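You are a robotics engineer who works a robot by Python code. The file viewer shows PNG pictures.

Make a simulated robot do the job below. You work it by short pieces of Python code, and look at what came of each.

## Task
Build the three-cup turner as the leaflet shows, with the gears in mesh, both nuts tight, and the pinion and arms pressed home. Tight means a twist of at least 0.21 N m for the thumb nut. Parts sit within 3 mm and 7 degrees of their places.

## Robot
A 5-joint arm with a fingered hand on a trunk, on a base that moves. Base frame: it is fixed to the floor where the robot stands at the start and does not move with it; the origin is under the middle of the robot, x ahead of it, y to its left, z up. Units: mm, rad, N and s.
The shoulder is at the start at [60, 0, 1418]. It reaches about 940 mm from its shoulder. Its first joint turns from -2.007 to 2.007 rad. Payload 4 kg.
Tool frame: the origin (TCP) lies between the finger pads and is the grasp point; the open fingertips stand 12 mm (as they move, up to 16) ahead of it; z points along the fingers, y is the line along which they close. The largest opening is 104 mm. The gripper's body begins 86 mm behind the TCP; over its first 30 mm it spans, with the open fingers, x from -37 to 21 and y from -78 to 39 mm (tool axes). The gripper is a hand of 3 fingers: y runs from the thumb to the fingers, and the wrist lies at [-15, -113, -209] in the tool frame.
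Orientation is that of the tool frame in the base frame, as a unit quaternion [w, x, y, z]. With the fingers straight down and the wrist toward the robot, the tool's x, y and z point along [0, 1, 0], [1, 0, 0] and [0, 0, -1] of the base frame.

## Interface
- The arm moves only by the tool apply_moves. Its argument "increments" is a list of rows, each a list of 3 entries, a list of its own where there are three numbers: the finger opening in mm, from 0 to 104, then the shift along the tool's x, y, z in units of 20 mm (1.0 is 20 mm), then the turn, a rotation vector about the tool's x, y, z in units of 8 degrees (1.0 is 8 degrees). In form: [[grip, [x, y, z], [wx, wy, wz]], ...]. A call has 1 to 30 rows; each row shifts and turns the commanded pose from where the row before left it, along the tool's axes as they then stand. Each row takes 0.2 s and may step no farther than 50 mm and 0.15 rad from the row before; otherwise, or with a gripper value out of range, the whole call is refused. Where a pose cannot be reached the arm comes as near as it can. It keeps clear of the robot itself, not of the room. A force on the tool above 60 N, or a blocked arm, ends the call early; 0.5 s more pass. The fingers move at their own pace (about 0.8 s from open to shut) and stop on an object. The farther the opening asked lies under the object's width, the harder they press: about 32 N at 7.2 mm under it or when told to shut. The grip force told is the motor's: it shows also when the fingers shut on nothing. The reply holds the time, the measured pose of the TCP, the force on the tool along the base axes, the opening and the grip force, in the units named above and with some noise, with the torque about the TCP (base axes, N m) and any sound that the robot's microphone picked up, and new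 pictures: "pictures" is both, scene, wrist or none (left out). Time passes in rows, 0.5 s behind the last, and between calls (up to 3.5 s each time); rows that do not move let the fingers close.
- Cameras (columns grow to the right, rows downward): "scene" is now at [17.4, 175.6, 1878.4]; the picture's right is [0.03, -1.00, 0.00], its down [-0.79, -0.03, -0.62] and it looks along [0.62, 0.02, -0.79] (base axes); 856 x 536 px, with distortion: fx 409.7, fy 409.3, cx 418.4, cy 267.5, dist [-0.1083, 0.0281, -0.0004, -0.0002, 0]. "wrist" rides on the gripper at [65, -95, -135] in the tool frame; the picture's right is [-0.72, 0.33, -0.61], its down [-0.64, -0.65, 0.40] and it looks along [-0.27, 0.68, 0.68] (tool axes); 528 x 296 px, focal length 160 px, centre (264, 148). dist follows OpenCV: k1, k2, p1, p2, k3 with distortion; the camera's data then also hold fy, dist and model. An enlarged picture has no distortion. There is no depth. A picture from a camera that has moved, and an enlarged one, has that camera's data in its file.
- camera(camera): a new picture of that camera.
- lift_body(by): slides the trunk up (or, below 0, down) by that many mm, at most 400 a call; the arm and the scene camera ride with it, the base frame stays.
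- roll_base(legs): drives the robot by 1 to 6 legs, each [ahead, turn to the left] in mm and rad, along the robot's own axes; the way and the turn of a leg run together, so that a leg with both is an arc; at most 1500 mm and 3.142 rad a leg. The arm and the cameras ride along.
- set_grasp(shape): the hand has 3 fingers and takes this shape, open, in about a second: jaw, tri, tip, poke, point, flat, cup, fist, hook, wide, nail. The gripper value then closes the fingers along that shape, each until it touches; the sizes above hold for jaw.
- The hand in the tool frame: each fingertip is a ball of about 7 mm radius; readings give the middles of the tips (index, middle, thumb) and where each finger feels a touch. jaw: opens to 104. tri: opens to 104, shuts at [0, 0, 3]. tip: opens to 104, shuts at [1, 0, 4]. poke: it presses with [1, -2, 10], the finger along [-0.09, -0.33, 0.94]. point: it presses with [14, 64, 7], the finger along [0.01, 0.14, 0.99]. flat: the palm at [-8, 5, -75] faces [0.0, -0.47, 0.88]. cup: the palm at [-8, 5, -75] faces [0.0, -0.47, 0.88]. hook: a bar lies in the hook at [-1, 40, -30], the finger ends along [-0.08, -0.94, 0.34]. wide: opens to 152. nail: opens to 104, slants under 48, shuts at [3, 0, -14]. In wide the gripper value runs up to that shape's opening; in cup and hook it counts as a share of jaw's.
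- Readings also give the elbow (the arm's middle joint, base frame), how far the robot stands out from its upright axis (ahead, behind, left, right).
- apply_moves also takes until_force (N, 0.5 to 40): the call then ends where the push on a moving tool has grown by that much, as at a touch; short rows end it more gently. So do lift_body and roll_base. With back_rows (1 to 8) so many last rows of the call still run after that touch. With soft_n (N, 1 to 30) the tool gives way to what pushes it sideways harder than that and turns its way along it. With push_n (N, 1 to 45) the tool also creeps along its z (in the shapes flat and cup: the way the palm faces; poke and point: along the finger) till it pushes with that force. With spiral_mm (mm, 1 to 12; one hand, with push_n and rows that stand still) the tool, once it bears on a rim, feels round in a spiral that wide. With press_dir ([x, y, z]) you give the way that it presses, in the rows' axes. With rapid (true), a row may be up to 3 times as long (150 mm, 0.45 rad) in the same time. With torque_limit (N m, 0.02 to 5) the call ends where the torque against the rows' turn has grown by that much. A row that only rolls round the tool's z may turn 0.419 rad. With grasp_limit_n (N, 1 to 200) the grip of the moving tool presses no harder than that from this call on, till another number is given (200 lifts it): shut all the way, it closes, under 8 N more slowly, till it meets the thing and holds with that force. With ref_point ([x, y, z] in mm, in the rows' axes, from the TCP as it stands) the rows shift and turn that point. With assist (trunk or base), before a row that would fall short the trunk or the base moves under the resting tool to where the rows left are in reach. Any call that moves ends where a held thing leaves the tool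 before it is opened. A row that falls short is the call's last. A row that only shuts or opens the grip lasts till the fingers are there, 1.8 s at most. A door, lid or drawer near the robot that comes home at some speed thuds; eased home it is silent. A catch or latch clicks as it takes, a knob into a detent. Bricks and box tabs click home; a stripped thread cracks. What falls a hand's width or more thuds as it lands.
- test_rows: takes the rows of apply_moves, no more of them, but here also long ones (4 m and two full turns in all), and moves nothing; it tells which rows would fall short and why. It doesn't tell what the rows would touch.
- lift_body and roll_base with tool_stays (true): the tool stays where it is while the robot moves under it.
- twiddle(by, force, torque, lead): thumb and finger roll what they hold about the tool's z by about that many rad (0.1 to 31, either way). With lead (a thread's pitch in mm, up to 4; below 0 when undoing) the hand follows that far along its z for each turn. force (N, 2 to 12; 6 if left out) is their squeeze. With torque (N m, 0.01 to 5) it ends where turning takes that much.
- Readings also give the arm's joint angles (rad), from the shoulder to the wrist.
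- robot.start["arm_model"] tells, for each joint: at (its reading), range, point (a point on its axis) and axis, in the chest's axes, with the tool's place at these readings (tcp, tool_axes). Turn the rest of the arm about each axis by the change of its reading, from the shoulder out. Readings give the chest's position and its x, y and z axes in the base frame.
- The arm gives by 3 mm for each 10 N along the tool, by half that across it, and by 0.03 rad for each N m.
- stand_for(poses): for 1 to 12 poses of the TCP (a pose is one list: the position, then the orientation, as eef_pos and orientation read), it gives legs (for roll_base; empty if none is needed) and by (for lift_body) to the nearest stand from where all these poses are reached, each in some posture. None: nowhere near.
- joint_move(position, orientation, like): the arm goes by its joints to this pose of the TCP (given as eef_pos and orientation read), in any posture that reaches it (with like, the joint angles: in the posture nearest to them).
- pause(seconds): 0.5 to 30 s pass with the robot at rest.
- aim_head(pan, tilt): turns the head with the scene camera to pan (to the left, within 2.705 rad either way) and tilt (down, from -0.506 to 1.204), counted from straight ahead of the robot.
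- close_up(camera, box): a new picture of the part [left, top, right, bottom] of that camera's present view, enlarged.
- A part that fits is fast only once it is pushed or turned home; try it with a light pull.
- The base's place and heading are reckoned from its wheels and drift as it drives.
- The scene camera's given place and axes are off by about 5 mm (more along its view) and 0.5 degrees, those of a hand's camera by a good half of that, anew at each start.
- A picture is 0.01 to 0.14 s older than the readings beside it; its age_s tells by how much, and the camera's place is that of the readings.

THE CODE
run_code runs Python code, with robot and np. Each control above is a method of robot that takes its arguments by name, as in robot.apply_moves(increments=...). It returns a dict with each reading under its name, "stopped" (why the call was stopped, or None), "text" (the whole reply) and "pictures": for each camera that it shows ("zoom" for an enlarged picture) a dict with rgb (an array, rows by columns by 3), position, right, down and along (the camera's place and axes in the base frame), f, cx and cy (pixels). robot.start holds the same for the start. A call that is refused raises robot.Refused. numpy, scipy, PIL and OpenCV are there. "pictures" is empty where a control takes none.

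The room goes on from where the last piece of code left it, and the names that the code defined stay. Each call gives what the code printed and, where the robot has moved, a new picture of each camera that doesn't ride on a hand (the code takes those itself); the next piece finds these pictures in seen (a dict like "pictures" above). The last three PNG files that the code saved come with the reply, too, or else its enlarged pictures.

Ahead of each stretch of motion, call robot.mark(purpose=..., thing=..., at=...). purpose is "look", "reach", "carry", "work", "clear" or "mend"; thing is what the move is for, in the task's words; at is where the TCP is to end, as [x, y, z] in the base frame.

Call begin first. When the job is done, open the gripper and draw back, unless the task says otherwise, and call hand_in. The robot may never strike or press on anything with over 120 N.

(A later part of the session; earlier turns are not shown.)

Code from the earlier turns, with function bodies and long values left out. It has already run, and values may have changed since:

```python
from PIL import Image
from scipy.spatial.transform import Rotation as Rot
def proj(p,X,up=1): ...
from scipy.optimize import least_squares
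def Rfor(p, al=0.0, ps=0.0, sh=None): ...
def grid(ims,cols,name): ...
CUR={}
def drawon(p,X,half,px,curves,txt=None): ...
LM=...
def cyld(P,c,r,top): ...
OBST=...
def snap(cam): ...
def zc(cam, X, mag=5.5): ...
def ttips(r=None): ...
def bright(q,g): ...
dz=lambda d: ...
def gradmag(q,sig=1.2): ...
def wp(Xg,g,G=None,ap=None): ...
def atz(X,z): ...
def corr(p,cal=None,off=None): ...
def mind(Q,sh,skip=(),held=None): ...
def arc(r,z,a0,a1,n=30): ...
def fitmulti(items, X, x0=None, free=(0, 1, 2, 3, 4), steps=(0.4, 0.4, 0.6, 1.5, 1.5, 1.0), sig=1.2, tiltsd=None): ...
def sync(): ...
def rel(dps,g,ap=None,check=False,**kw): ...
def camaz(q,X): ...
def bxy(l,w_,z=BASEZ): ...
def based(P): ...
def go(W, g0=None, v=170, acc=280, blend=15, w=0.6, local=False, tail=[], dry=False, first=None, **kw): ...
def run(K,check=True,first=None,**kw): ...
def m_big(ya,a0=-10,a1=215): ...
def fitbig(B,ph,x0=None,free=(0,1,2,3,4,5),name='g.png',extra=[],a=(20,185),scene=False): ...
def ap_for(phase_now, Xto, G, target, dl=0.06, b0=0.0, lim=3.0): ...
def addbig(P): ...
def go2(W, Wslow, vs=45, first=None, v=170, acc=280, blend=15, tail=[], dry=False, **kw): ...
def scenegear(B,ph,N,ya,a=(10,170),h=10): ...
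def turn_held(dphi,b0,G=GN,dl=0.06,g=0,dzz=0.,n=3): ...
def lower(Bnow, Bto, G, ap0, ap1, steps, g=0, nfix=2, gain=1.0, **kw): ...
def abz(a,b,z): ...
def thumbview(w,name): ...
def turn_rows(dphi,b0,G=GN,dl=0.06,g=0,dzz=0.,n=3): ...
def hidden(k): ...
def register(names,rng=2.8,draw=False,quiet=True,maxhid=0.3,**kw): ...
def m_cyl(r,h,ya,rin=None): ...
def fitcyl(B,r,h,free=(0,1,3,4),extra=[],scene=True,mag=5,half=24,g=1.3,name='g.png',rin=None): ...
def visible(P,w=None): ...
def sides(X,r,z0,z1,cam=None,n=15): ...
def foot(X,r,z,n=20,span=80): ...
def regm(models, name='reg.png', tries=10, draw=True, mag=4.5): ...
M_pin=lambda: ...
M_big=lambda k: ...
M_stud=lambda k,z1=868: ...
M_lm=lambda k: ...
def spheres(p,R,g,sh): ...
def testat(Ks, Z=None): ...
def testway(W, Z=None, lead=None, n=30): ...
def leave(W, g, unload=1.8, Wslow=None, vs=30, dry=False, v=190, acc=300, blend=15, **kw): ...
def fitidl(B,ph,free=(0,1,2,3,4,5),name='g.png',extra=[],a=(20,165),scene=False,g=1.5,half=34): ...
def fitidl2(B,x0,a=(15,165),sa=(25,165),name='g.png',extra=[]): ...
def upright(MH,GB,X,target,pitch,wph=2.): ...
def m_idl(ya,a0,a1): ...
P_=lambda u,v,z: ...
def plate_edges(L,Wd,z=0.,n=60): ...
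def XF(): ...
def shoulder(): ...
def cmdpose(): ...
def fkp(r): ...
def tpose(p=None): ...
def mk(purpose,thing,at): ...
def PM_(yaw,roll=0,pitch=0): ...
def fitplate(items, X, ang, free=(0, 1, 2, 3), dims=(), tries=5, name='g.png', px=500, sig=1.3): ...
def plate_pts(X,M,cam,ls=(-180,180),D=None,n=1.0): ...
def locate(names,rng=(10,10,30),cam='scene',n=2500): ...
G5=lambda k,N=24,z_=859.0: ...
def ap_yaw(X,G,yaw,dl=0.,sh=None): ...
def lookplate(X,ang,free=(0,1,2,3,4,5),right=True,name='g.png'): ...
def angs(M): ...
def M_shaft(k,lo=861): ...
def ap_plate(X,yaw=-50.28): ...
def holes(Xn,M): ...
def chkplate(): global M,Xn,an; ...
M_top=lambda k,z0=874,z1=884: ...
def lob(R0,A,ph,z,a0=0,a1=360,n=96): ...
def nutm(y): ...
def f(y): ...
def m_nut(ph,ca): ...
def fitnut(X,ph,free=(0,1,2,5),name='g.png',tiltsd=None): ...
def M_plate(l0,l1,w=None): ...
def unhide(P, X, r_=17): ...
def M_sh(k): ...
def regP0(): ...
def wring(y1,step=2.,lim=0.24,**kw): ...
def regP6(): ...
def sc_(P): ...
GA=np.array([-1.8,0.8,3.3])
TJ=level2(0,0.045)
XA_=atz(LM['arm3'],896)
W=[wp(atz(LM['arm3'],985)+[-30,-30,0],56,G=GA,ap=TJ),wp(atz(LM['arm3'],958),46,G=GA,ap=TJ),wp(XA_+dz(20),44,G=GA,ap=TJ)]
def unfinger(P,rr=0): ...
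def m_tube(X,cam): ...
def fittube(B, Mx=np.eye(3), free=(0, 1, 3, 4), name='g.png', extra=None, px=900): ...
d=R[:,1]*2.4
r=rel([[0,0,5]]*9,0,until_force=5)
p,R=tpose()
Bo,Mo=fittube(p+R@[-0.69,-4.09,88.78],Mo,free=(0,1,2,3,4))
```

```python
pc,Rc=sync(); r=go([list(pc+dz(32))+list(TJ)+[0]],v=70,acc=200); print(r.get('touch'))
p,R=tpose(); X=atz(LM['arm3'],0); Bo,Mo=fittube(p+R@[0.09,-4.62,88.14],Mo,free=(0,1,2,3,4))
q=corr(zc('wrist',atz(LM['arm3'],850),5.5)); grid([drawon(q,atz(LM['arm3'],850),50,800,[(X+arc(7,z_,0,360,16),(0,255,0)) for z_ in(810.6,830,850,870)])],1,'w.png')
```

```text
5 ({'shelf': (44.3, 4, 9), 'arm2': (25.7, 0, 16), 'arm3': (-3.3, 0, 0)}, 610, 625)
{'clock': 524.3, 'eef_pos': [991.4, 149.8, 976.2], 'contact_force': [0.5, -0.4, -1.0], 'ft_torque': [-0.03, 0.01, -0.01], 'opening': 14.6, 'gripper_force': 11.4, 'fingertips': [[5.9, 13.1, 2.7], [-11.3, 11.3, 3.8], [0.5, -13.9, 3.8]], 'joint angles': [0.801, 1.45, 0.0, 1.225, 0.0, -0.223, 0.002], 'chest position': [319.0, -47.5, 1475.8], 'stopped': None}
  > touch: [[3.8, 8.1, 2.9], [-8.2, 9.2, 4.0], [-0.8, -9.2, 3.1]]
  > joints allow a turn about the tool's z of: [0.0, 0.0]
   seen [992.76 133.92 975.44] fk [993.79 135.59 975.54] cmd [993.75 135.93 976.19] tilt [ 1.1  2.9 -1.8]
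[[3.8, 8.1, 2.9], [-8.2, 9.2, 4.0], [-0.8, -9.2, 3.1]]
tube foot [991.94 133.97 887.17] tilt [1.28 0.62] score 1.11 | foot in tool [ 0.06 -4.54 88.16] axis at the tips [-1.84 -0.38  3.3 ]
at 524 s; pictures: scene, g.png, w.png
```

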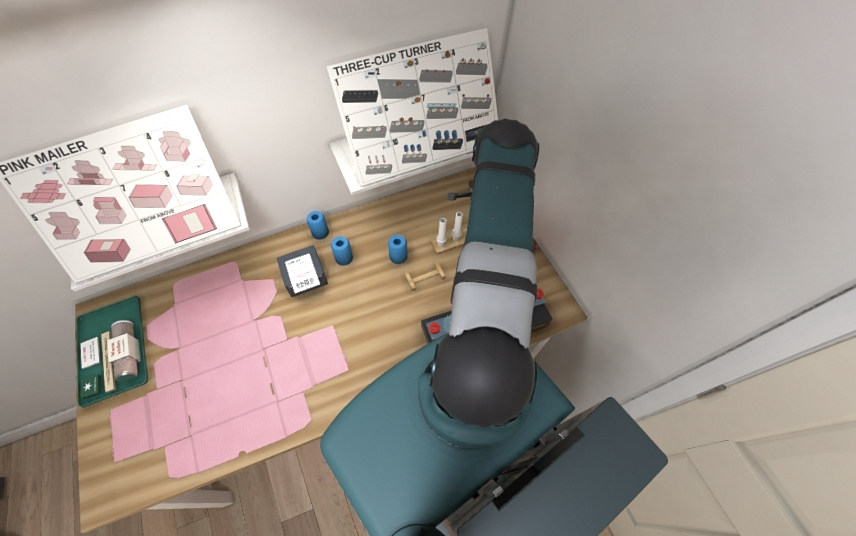

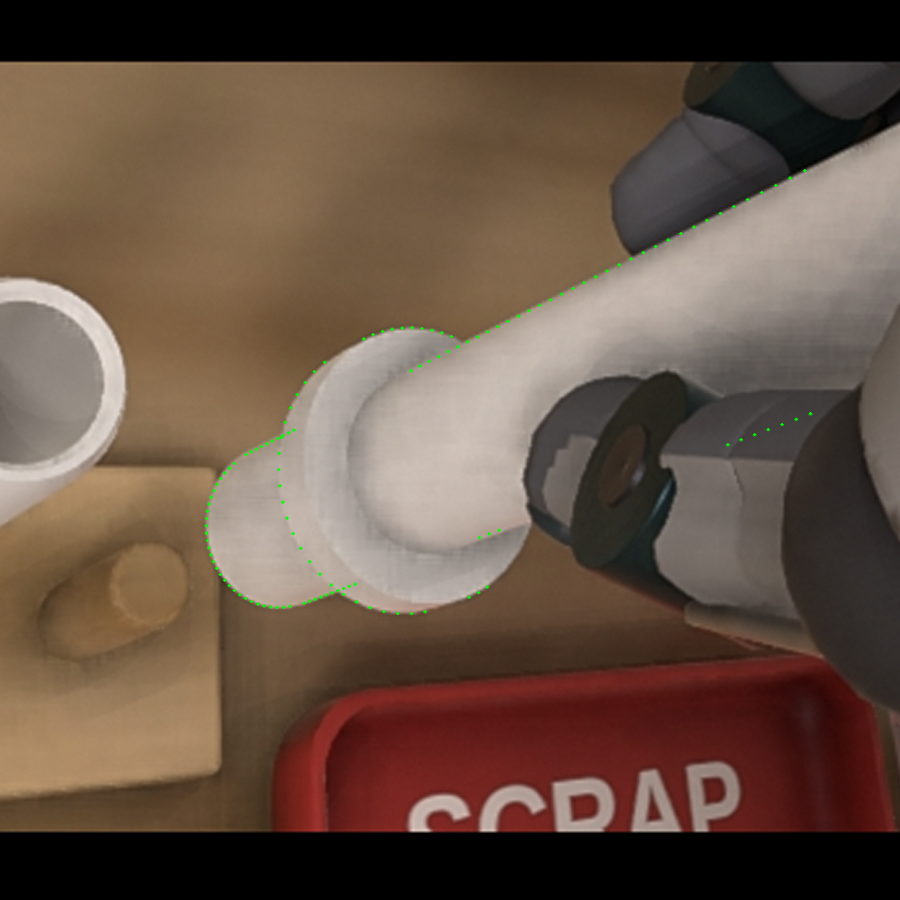

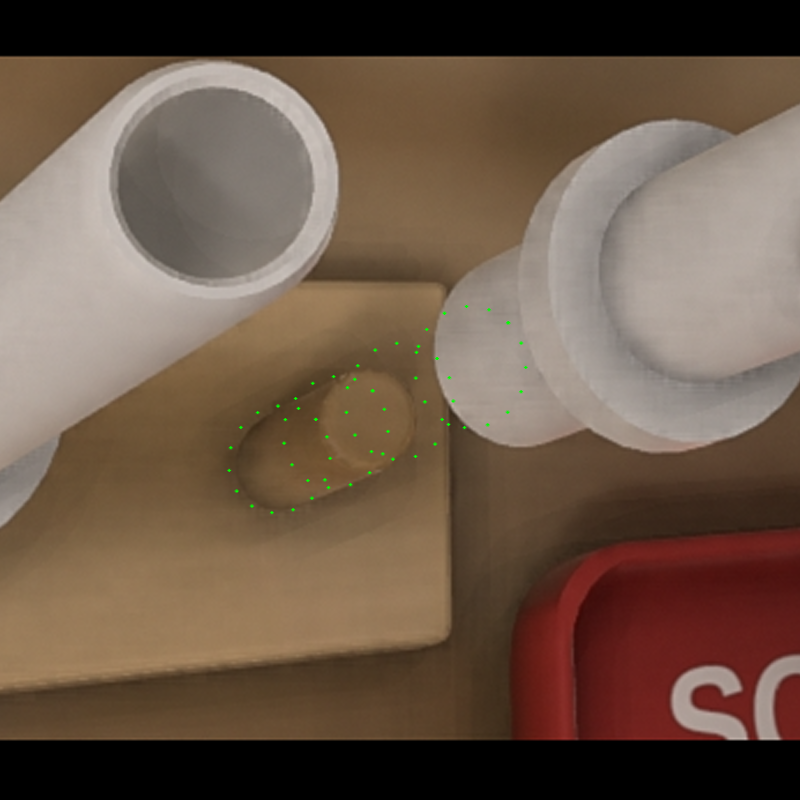

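```python
OBST.pop('arm3',None)
def tube_in_hand():
    p,R=tpose(); return R.T@(Bo-p),R.T@Mo[:,2]
def ap_up(AXh,X):
    f=lambda ap:(Rfor(X,*ap)@AXh)[:2]
    return tuple(least_squares(f,[0,0]).x)
GF,AXh=tube_in_hand(); TU=ap_up(AXh,LM['P5']); print(np.degrees(TU))
HT=[list(GF+AXh*s_)+[r_] for s_,r_ in((8,11),(34,16.5),(60,11))]
def spig(k,draw=True):
    # the gear's own axis, from its shaft and spigot
    X=atz(LM[k],0); q=corr(zc('wrist',atz(LM[k],892),5.5)); ca=camaz(q,LM[k])
    m=np.vstack([sides(X,11,874,880,n=6)-X,sides(X,7.5,883,897.5,n=14)-X,arc(7.5,881.3,ca-70,ca+70,14),arc(6.5,899.3,ca-90,ca+90,16),arc(11,880.4,ca-70,ca+70,14)])
    keep=unfinger(X+m); c=q['position']; L=np.linalg.norm(X+m-c,axis=1); u=(X+m-c)/L[:,None]
    for s_,r_ in [(s,10.8) for s in (0,3,6,10,15,20)]+[(34,16.5)]:
        b=Bo+Mo[:,2]*s_
        t=(b[2]-c[2])/u[:,2]; keep&=~((np.linalg.norm((c+u*t[:,None]-b)[:,:2],axis=1)<r_)&(t<L))
    x,Ps,sc=fitmulti([(q,lambda d:m[keep])],X,free=(0,1),steps=(0.4,0.4,0.4,1,1,1)); print('spigot',k,(X+x[:3])[:2].round(2),'off',x[:2].round(2),'score',round(sc,2)); return atz(X+x[:3],899.3),Ps[0]
r=go2([wp(atz(LM['P5'],926)+[120,110,0],0,G=GF,ap=TU),wp(atz(LM['P5'],926),0,G=GF,ap=TU)],wp(atz(LM['P5'],909),0,G=GF,ap=TU),vs=30,v=180,acc=260,blend=14); TL=TU; print(r.get('touch'))
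Image.fromarray(CUR['wrist']['rgb']).resize((1056,592)).save('w.png')
```

```text
[ 2.822 -1.994]
15 ({'arm2': (40.6, 0, 15)}, 401, 606)
{'clock': 527.7, 'eef_pos': [776.5, -58.6, 997.0], 'contact_force': [-1.0, 0.4, -0.8], 'ft_torque': [-0.03, 0.06, 0.01], 'opening': 13.0, 'gripper_force': 16.0, 'fingertips': [[6.1, 12.5, 2.4], [-11.3, 11.3, 3.8], [0.5, -13.9, 3.8]], 'joint angles': [1.178, 1.225, 0.0, 2.094, 0.0, -0.874, -0.037], 'chest position': [318.9, -47.6, 1475.8], 'stopped': None}
  > touch: [[3.9, 9.0, 3.2], [-8.1, 8.9, 3.8], [-1.6, -9.9, 2.9]]
  > joints allow a turn about the tool's z of: [0.0, 0.0]
   seen [772.76 -68.78 997.73] fk [774.42 -67.72 996.43] cmd [774.6  -66.88 997.26] tilt [-2.4 -1.6 -0.5]
[[3.9, 9.0, 3.2], [-8.1, 8.9, 3.8], [-1.6, -9.9, 2.9]]
at 528 s; pictures: scene, w.png
```

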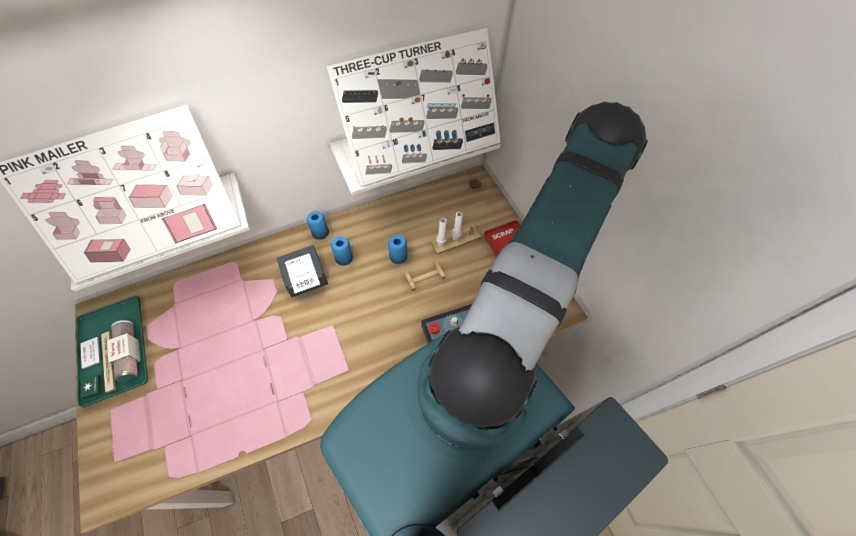

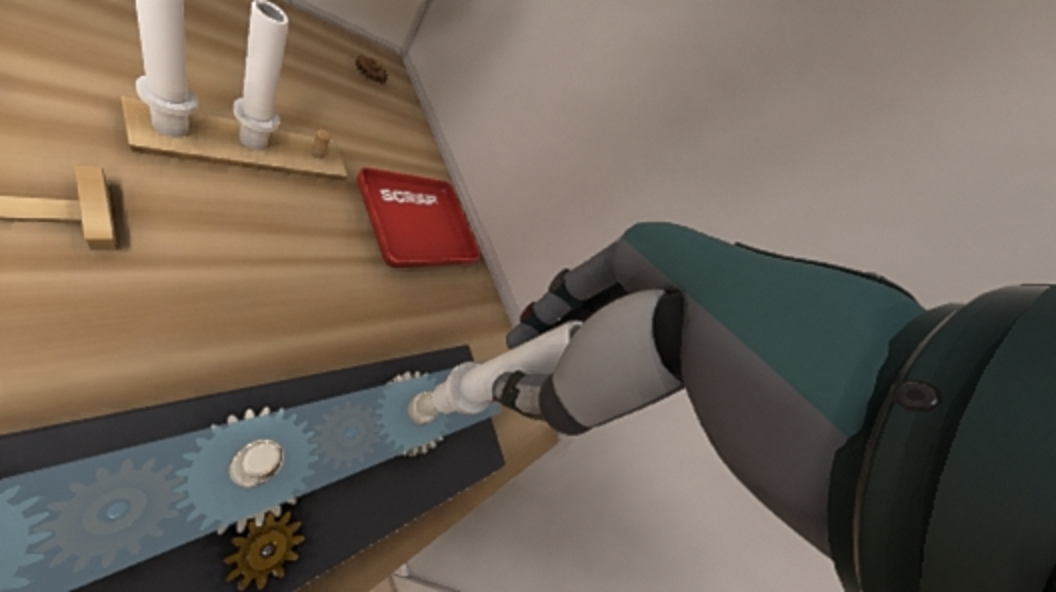

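```python
def untube(P,GFh=None):
    p,R=tpose(); B=p+R@GF; c=corr(CUR['wrist'])['position']; L=np.linalg.norm(P-c,axis=1); u=(P-c)/L[:,None]; keep=unfinger(P)
    for s_,r_ in [(s,12) for s in range(0,130,6)]+[(31,18),(37,18)]:
        b=B+R@AXh*s_; t=(b[2]-c[2])/u[:,2]; keep&=~((np.linalg.norm((c+u*t[:,None]-b)[:,:2],axis=1)<r_)&(t<L))
    return P[keep]
def meas_arm(k,models,fixz=True):
    global Bo,Mo,SP
    regm([untube(m_) for m_ in models if len(m_)]); p,R=tpose()
    M_=Rot.align_vectors([R@AXh],[[0,0,1.]])[0].as_matrix(); Bo,Mo=fittube(p+R@GF,M_,free=(0,1,3,4) if fixz else (0,1,2,3,4))
    SP,P_=spig(k); Bo,Mo=fittube(Bo,Mo,free=(0,1,3,4),extra=[(P_,(255,0,0))]); print('foot - spigot top',(Bo-SP).round(2))
meas_arm('P5',[M_big('P5'),M_big('P3'),M_pin(),M_plate(0,130),M_plate(-80,0)])
```

```text
jig [ 0.37  1.94 -0.97  1.49 -0.08 -1.31] [0.9  0.63 1.01 0.99 1.09]
tube foot [773.76 -68.52 908.48] tilt [ 0.23 -0.77] score 1.13 | foot in tool [ 0.41 -3.55 88.2 ] axis at the tips [-2.06 -0.31  3.3 ]
spigot P5 [775.21 -69.81] off [ 1.14 -1.08] score 0.87
tube foot [773.79 -68.53 908.48] tilt [ 0.2  -0.81] score 1.13 | foot in tool [ 0.41 -3.52 88.2 ] axis at the tips [-2.03 -0.35  3.3 ]
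foot - spigot top [-1.42  1.29  9.18]
at 528 s; pictures: reg.png, g.png
```

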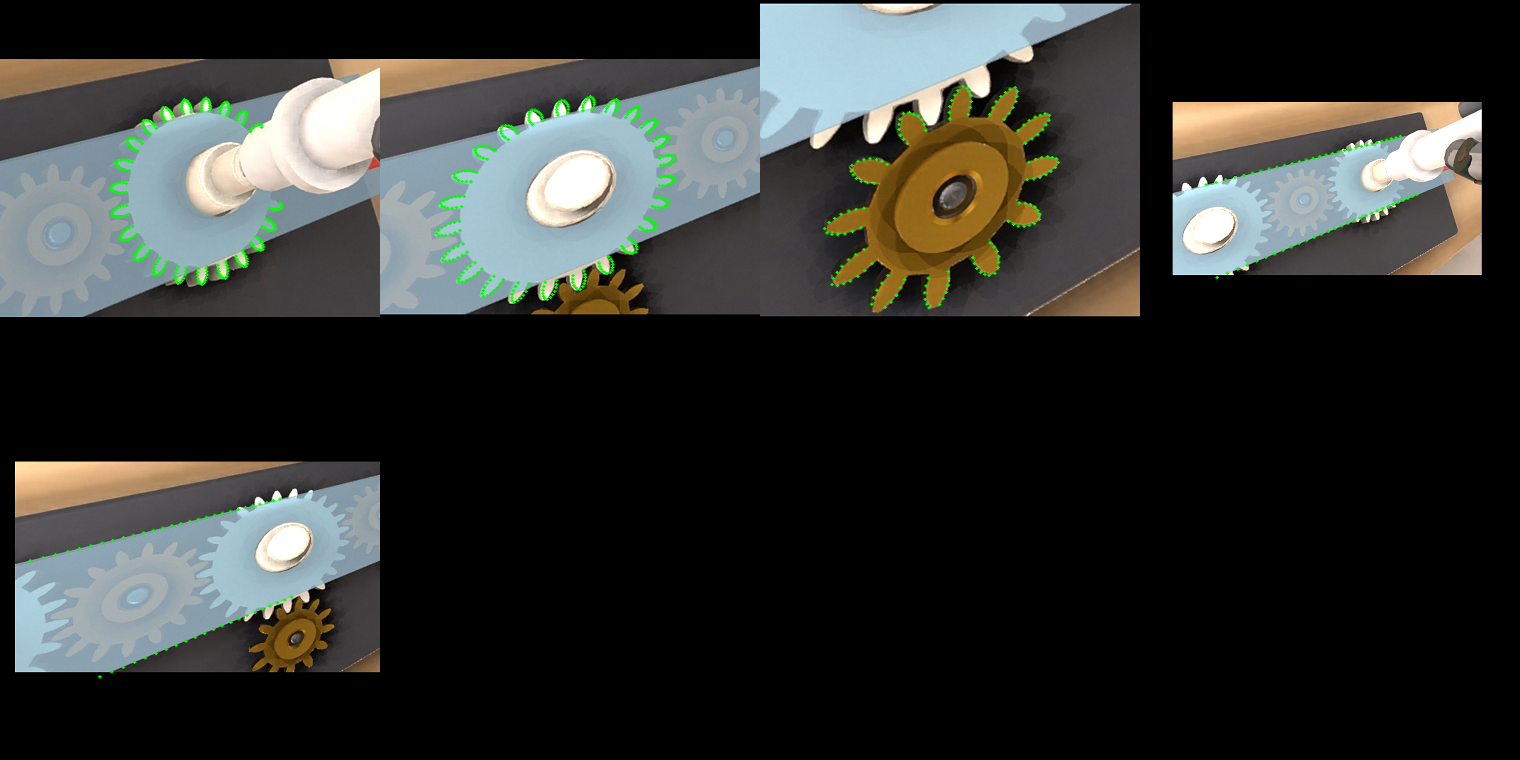

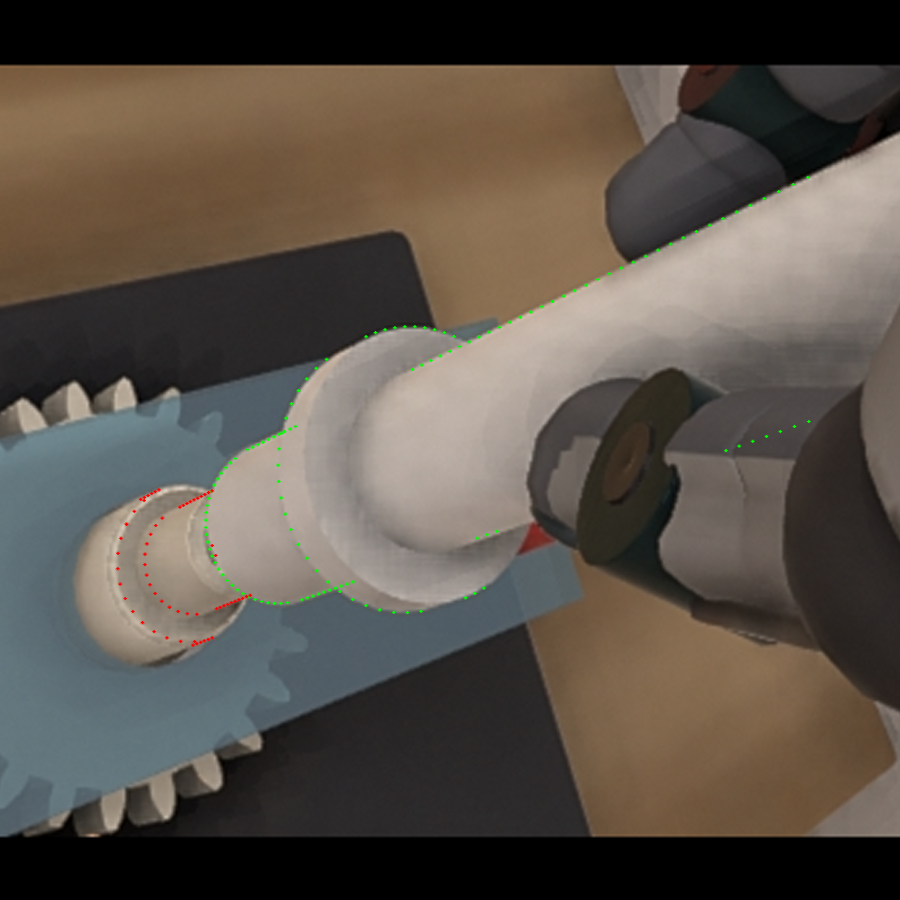

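```python
q=corr(zc('wrist',atz(LM['P5'],885),6)); X=atz(LM['P5'],0); ca=camaz(q,LM['P5']); G=gradmag(q,1.0); G/=np.percentile(G,97)
for r_,lo,hi in((11,868,886),(10,876,888),(7.5,876,888),(7.5,893,903),(6.5,893,903)):
    zz=np.arange(lo,hi,0.25); s_=np.array([sc_(X+arc(r_,z_,ca-50,ca+50)) for z_ in zz]); pk=[(float(zz[i]),round(float(s_[i]),2)) for i in range(1,len(zz)-1) if s_[i]>s_[i-1] and s_[i]>s_[i+1] and s_[i]>0.3]; print(r_,pk)
cur=[(X+arc(11,872.4,ca-80,ca+80,14),(0,255,0)),(X+arc(11,880.4,ca-80,ca+80,14),(255,0,0)),(X+arc(7.5,881.3,ca-80,ca+80,14),(0,0,255)),(X+arc(6.5,899.3,ca-80,ca+80,10),(255,0,255))]
a1=drawon(bright(q,1.2),atz(LM['P5'],885),20,700,cur)
q3=corr(zc('wrist',atz(LM['P3'],885),6)); X3=atz(LM['P3'],0)
a2=drawon(bright(q3,0.9),atz(LM['P3'],885),20,700,[(X3+arc(11,880.4,0,360,24),(255,0,0)),(X3+arc(7.5,898.3,0,360,24),(0,0,255))])
grid([a1,a2],2,'g.png')
```

```text
11 [(869.5, 0.71), (879.0, 0.44), (881.75, 0.65), (883.75, 0.84)]
10 [(876.5, 0.39), (879.25, 0.65), (881.25, 0.9), (886.5, 0.4)]
7.5 [(881.5, 0.45), (882.5, 0.44), (885.5, 0.37), (887.5, 0.34)]
7.5 [(897.0, 0.53), (898.25, 0.49), (902.25, 0.6)]
6.5 [(895.25, 0.54), (897.25, 0.38), (900.25, 0.57), (901.75, 0.53)]
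at 528 s; pictures: g.png
```

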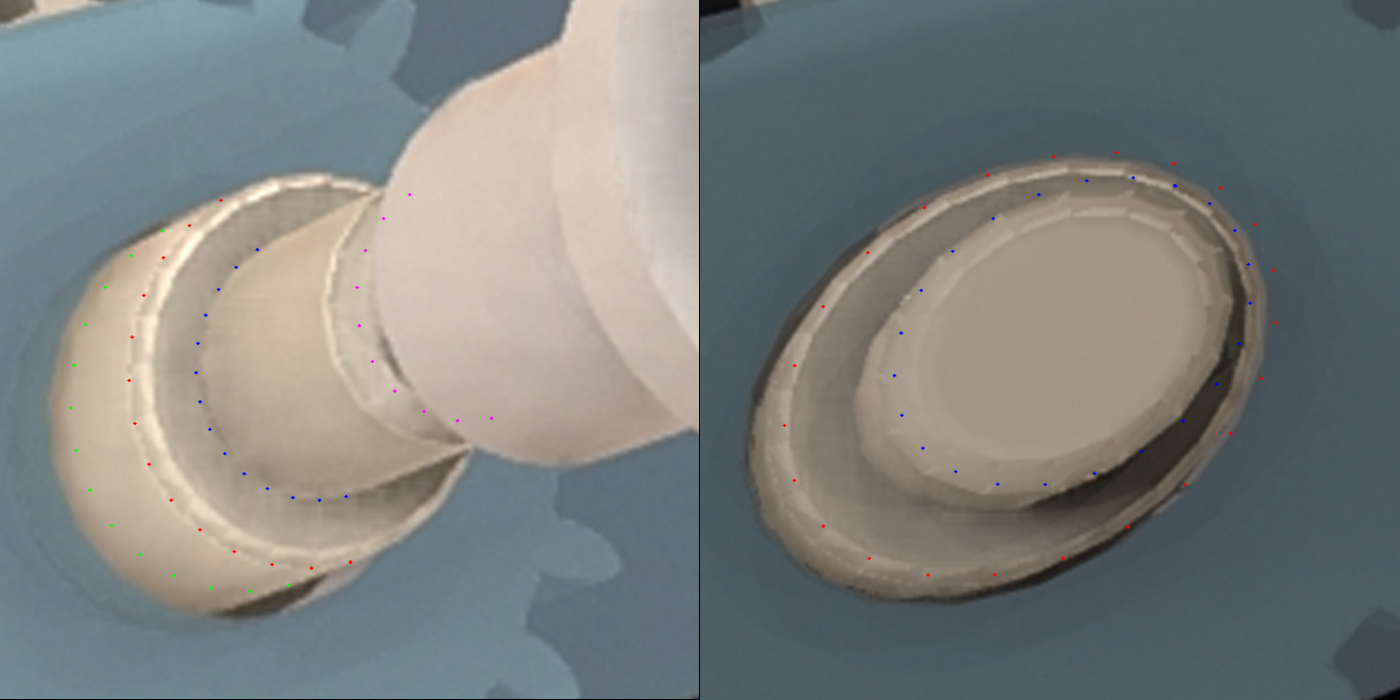

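```python
GF,AXh=tube_in_hand(); TU2=ap_up(AXh,LM['P5']); print(np.degrees(TU2))
r=lower(Bo,LM['P5']+[0.2,-0.2,0],GF,TU,TU2,[2,2,2,2,1.5,1.5,2,2,2,2,2,2,2,2,2],g=0,nfix=3,gain=0.3,until_force=5); TL=TU2; print(r.get('touch'))
def chk_arm(k,models):
    global Bo,Mo
    regm([untube(m_) for m_ in models if len(m_)]); p,R=tpose(); M_=Rot.align_vectors([R@AXh],[[0,0,1.]])[0].as_matrix(); Bo,Mo=fittube(p+R@GF,M_,free=(0,1,2,3,4)); print('foot - shoulder',(Bo-atz(LM[k],881.3)).round(2))
MD5=lambda:[M_big('P5'),M_pin(),M_plate(0,130),M_plate(-80,0)]
chk_arm('P5',MD5())
```

```text
[ 2.169 -2.609]
{'clock': 530.9, 'eef_pos': [777.3, -57.0, 970.1], 'contact_force': [-0.7, -0.2, 3.2], 'ft_torque': [-0.04, -0.01, -0.01], 'opening': 13.0, 'gripper_force': 16.1, 'fingertips': [[6.1, 12.5, 2.4], [-11.3, 11.3, 3.8], [0.5, -13.9, 3.8]], 'joint angles': [1.175, 1.299, 0.0, 2.021, 0.0, -0.864, -0.045], 'chest position': [318.7, -47.6, 1475.8], 'stopped': None}
  > touch: [[4.0, 8.4, 2.8], [-7.9, 9.3, 4.6], [-1.1, -10.3, 3.3]]
  > joints allow a turn about the tool's z of: [0.0, 0.0]
   seen [774.98 -66.71 971.09] fk [776.69 -67.22 970.35] cmd [775.47 -66.53 968.21] tilt [ 0.9  1.2 -1. ]
[[4.0, 8.4, 2.8], [-7.9, 9.3, 4.6], [-1.1, -10.3, 3.3]]
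  jig [-0.34  1.27 -0.49 -0.19  0.29  0.62] [0.89 1.03 1.02 1.09]
tube foot [772.88 -67.08 883.85] tilt [0.31 0.84] score 1.02 | foot in tool [ 0.57 -4.6  86.67] axis at the tips [-2.05 -0.33  3.3 ]
foot - shoulder [-1.19  1.65  2.55]
at 531 s; pictures: scene, reg.png, g.png
```

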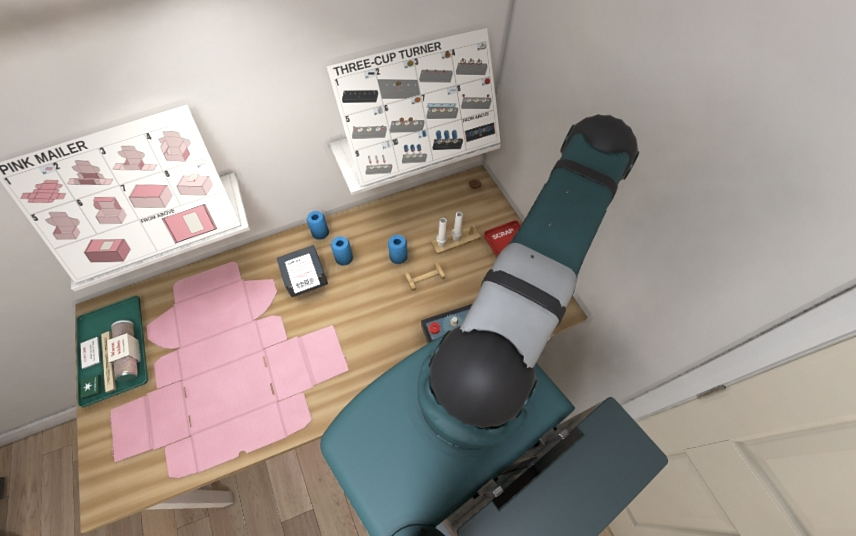

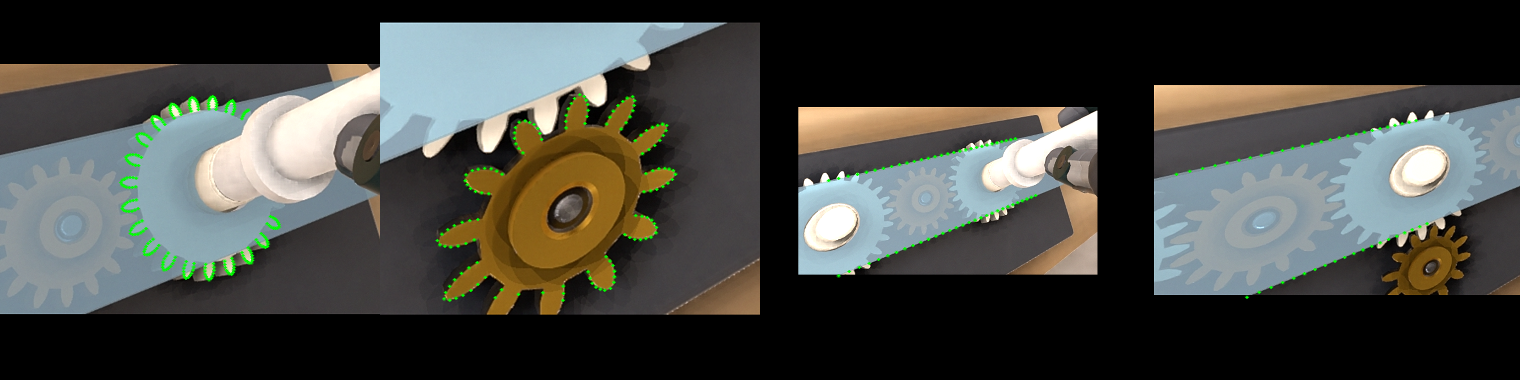

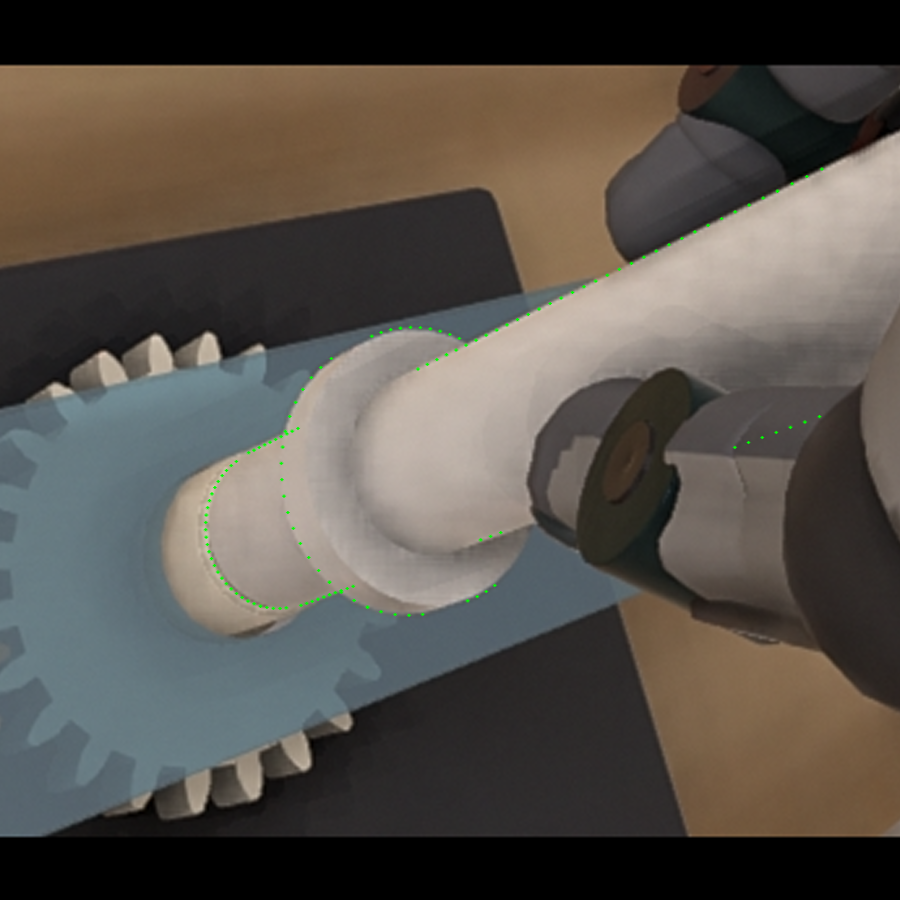

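```python
mk('work','arm',atz(LM['P5'],968))
r=rel([[0,0,-1.2]]*9,0,until_force=15); print(r.get('touch'),r.get('heard'))
chk_arm('P5',MD5())
```

```text
{'clock': 533.2, 'eef_pos': [779.7, -56.7, 963.7], 'contact_force': [-0.4, -0.9, 17.6], 'ft_torque': [-0.02, -0.05, -0.03], 'opening': 14.3, 'gripper_force': 16.4, 'fingertips': [[6.1, 12.5, 2.4], [-12.4, 11.3, 3.2], [1.7, -14.2, 2.1]], 'joint angles': [1.173, 1.321, 0.0, 2.0, 0.0, -0.867, -0.045], 'chest position': [317.0, -48.4, 1475.9], 'stopped': None}
  > touch: [[4.5, 8.5, 2.5], [-7.8, 8.0, 2.5], [0.3, -10.1, 1.7]]
  > joints allow a turn about the tool's z of: [0.0, 0.0]
  > heard: snap
   seen [775.84 -67.96 964.74] fk [776.74 -67.36 963.67] cmd [775.28 -66.2  957.45] tilt [-1.3 -5.4 -3.6]
[[4.5, 8.5, 2.5], [-7.8, 8.0, 2.5], [0.3, -10.1, 1.7]] snap
  jig [-0.24  2.6  -0.51  0.06  0.24  1.9 ] [0.79 1.   0.99 1.08]
tube foot [770.68 -64.87 884.05] tilt [2.65 3.99] score 1.04 | foot in tool [ 2.09 -8.39 79.88] axis at the tips [-2.83  0.75  3.3 ]
foot - shoulder [-3.39  3.86  2.75]
at 533 s; pictures: scene, reg.png, g.png
```

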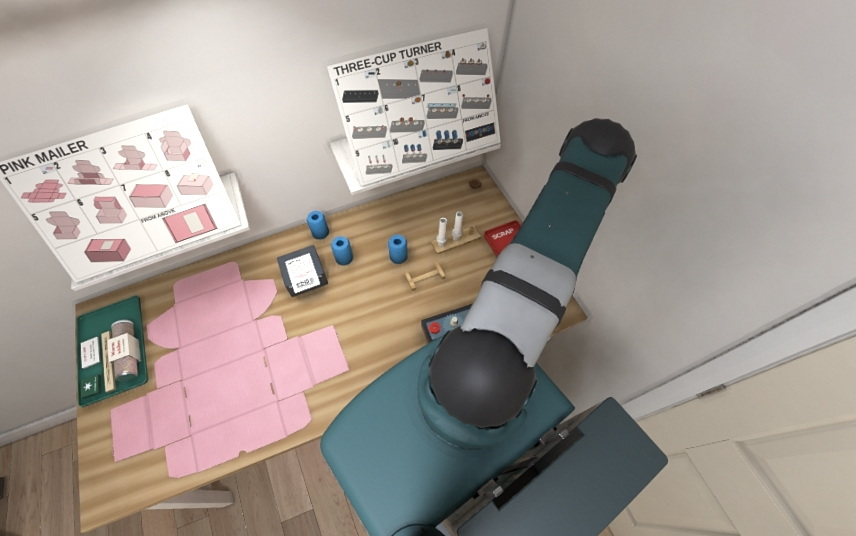

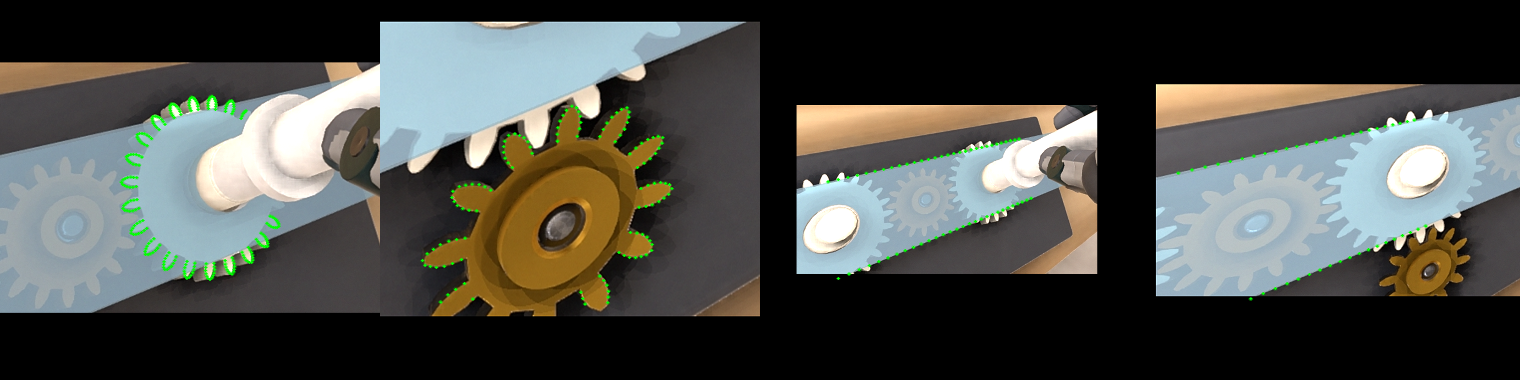

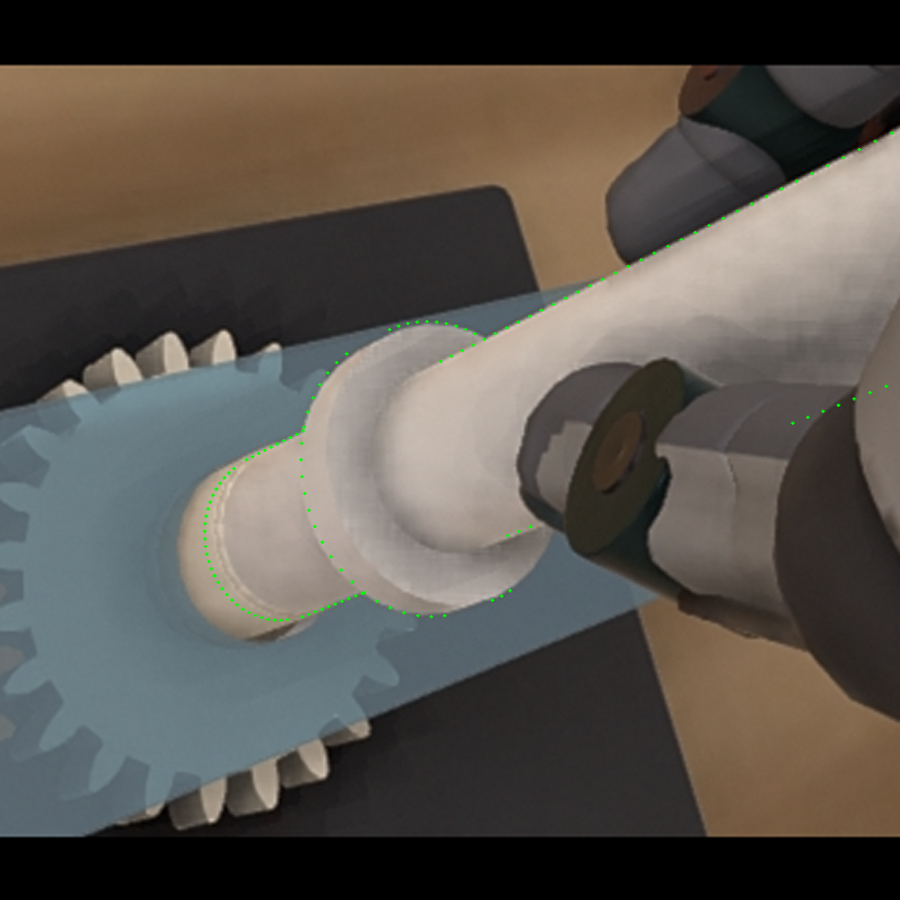

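```python
def add_tube(k): OBST['t'+k]=lambda Q,c=LM[k].copy():np.minimum(cyld(Q,c,10.5,1011.5),cyld(Q,c,16.2,918.5))
add_tube('P5'); pc,Rc=sync(); ex=Rc[:,0]*[1,1,0]
def reach_arm(k,ex,dry=False,unload=5.):
    pc,Rc=sync(); X=atz(LM[k],896); e=(X-shoulder())*[1,1,0]; e/=np.linalg.norm(e)
    W=[list(pc+ex*42+dz(unload+8))+list(TL)+[46],wp(atz(X,968)-e*15,46,G=GA,ap=TJ),wp(atz(X,950),44,G=GA,ap=TJ),wp(X+dz(20),44,G=GA,ap=TJ)]
    return leave(W,46,unload=unload,Wslow=wp(X+e*0.8,40,G=GA,ap=TJ),vs=45,dry=dry,blend=12)
Q=reach_arm('arm2',ex,dry=True); m_=mind(Q,shoulder()); print(np.c_[Q[:,:3],m_[:,[list(OBST).index(k) for k in('tP5','arm1','arm2')]]].round(0))
```

```text
16 {'arm1': 24.0, 'arm2': 9.0, 'tP5': 35.0}
every row is in reach
[[776. -61. 963.  12. 275. 258.]
 [779. -45. 966.  17. 260. 244.]
 [787. -20. 970.  35. 233. 219.]
 [809.   8. 970.  55. 199. 184.]
 [832.  36. 971.  81. 165. 148.]
 [855.  64. 971. 109. 133. 113.]
 [877.  92. 971. 137. 101.  78.]
 [900. 120. 971. 166.  74.  45.]
 [923. 148. 971. 191.  55.  22.]
 [946. 172. 965. 209.  34.  16.]
 [956. 175. 941. 199.  26.  10.]
 [956. 175. 919. 188.  26.  10.]
 [956. 175. 912. 185.  25.   9.]
 [957. 175. 906. 182.  25.   9.]
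 [957. 175. 901. 180.  24.   9.]
 [957. 175. 899. 179.  24.   9.]]
at 533 s; pictures: scene
```

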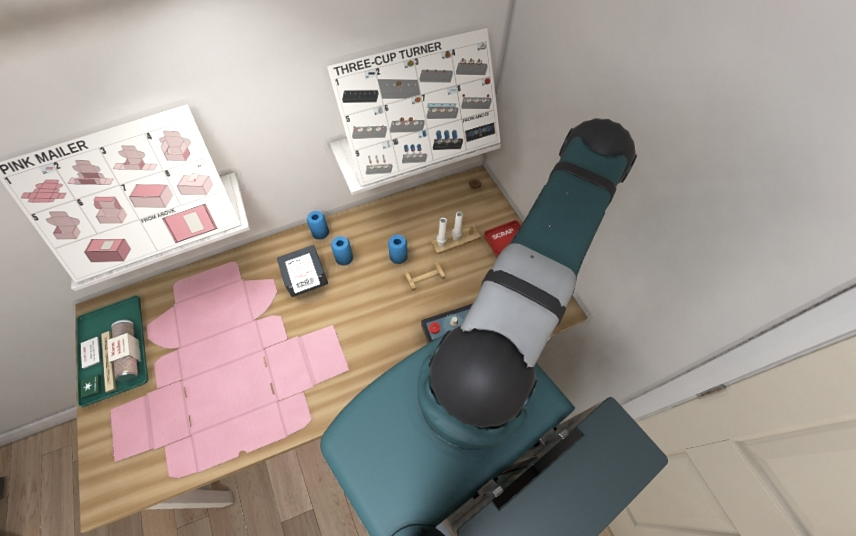

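```python
def reach_arm(k,ex,dry=False,unload=5.):
    pc,Rc=sync(); X=atz(LM[k],896); e=(X-shoulder())*[1,1,0]; e/=np.linalg.norm(e)
    W=[list(pc+ex*42+dz(unload+8))+list(TL)+[46],wp(atz(X,976)-e*6,46,G=GA,ap=TJ),wp(atz(X,950),44,G=GA,ap=TJ),wp(X+dz(24),44,G=GA,ap=TJ)]
    return leave(W,46,unload=unload,Wslow=wp(X+e*0.8,38,G=GA,ap=TJ),vs=45,dry=dry,blend=12,v=180,acc=260)
mk('reach','arm',atz(LM['arm2'],899))
r=reach_arm('arm2',ex); TL=TJ; print(r.get('touch'))
Bo,Mo=fittube(atz(LM['arm2'],810.6))
snap('scene'); z=zc('scene',atz(LM['P5'],930),5); Image.fromarray(z['rgb']).save('s.png')
```

```text
17 {'arm1': 24.0, 'arm2': 8.0, 'tP5': 31.0}
{'clock': 538.1, 'eef_pos': [953.1, 188.9, 898.0], 'contact_force': [0.0, 0.2, 0.1], 'ft_torque': [0.0, 0.01, 0.01], 'opening': 36.6, 'gripper_force': 0.0, 'fingertips': [[6.6, 26.4, 4.0], [-10.3, 26.3, 4.4], [-0.4, -27.5, 2.7]], 'joint angles': [0.73, 1.641, 0.0, 1.1, 0.0, -0.288, -0.003], 'chest position': [318.3, -48.4, 1475.8], 'stopped': None}
  > joints allow a turn about the tool's z of: [0.0, 0.0]
   seen [956.67 174.55 899.47] fk [956.9  173.38 898.44] cmd [956.95 175.04 899.26] tilt [-1.9  0.1  1. ]
None
tube foot [957.58 174.01 810.6 ] tilt [-0.16 -0.34] score 0.98 | foot in tool [-0.6  -3.2  88.81] axis at the tips [-0.39  0.16  3.3 ]
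at 538 s; pictures: scene, g.png, s.png
```

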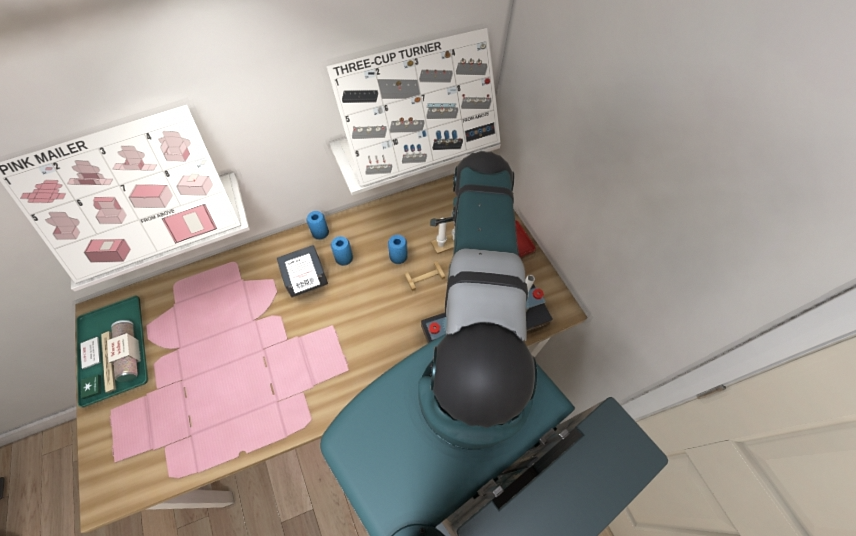

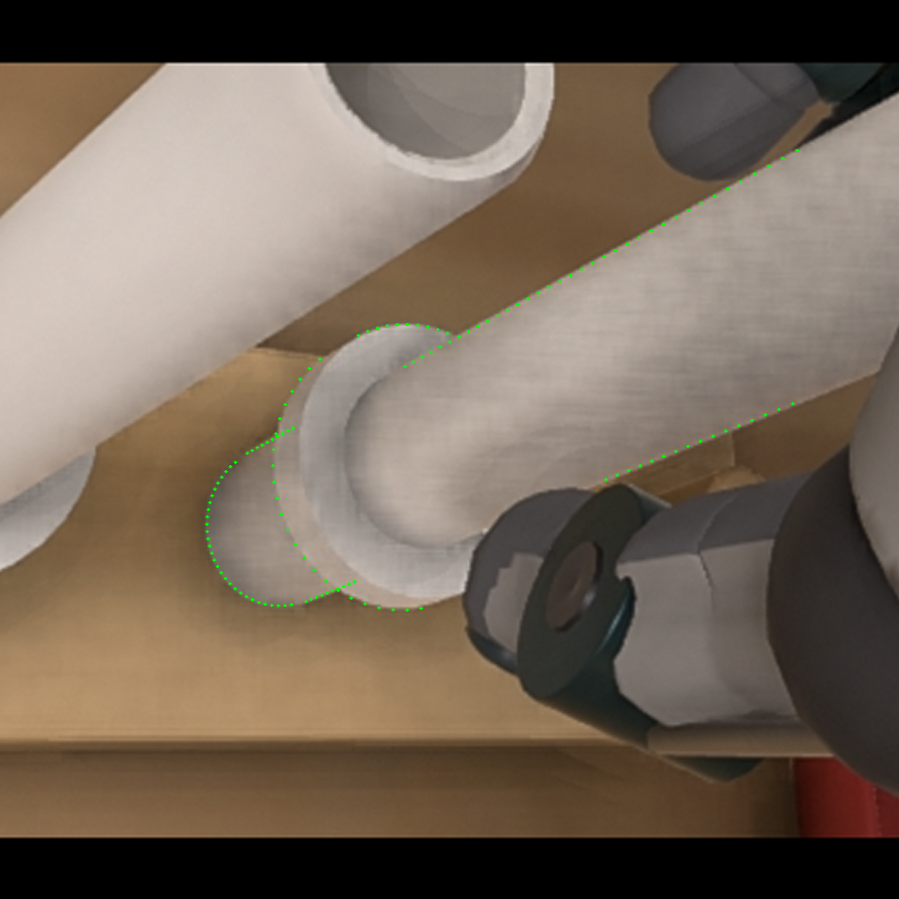

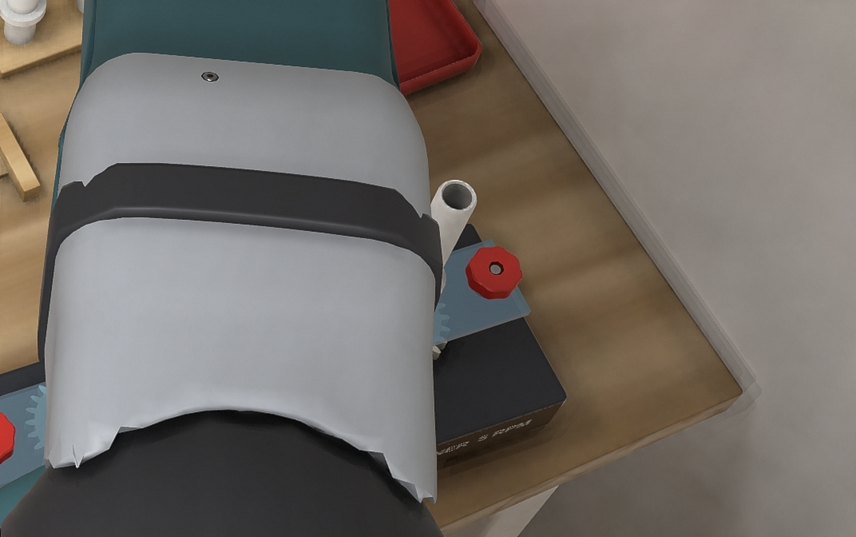

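```python
p,R=tpose(); d=R[:,0]*1.3; d[2]=0
r=rel([d,[0,0,0],[0,0,0]],[32,0,0],grasp_limit_n=16); print(r.get('touch'))
Bo,Mo=fittube(Bo,Mo); GF,AXh=tube_in_hand()
```

```text
{'clock': 539.8, 'eef_pos': [954.9, 189.3, 899.8], 'contact_force': [0.2, -0.1, 0.0], 'ft_torque': [0.02, -0.01, -0.01], 'opening': 11.5, 'gripper_force': 11.6, 'fingertips': [[6.2, 10.5, 3.8], [-10.9, 13.1, 4.1], [-0.1, -14.5, 3.2]], 'joint angles': [0.728, 1.641, 0.0, 1.1, 0.0, -0.29, -0.002], 'chest position': [318.4, -48.4, 1475.7], 'stopped': None}
  > mean force: [0.33, 0.23, 0.11]
  > touch: [[1.8, 7.1, 3.8], [-8.6, 8.7, 4.3], [-2.3, -9.6, 3.1]]
  > joints allow a turn about the tool's z of: [0.0, 0.0]
   seen [956.66 177.21 898.99] fk [957.05 174.73 898.54] cmd [957.07 175.71 899.32] tilt [-0.4 -0.6  0.8]
[[1.8, 7.1, 3.8], [-8.6, 8.7, 4.3], [-2.3, -9.6, 3.1]]
tube foot [955.97 173.9  810.6 ] tilt [0.41 0.39] score 0.97 | foot in tool [-2.99 -5.51 88.23] axis at the tips [-3.76 -1.25  3.3 ]
at 540 s; pictures: scene, g.png
```

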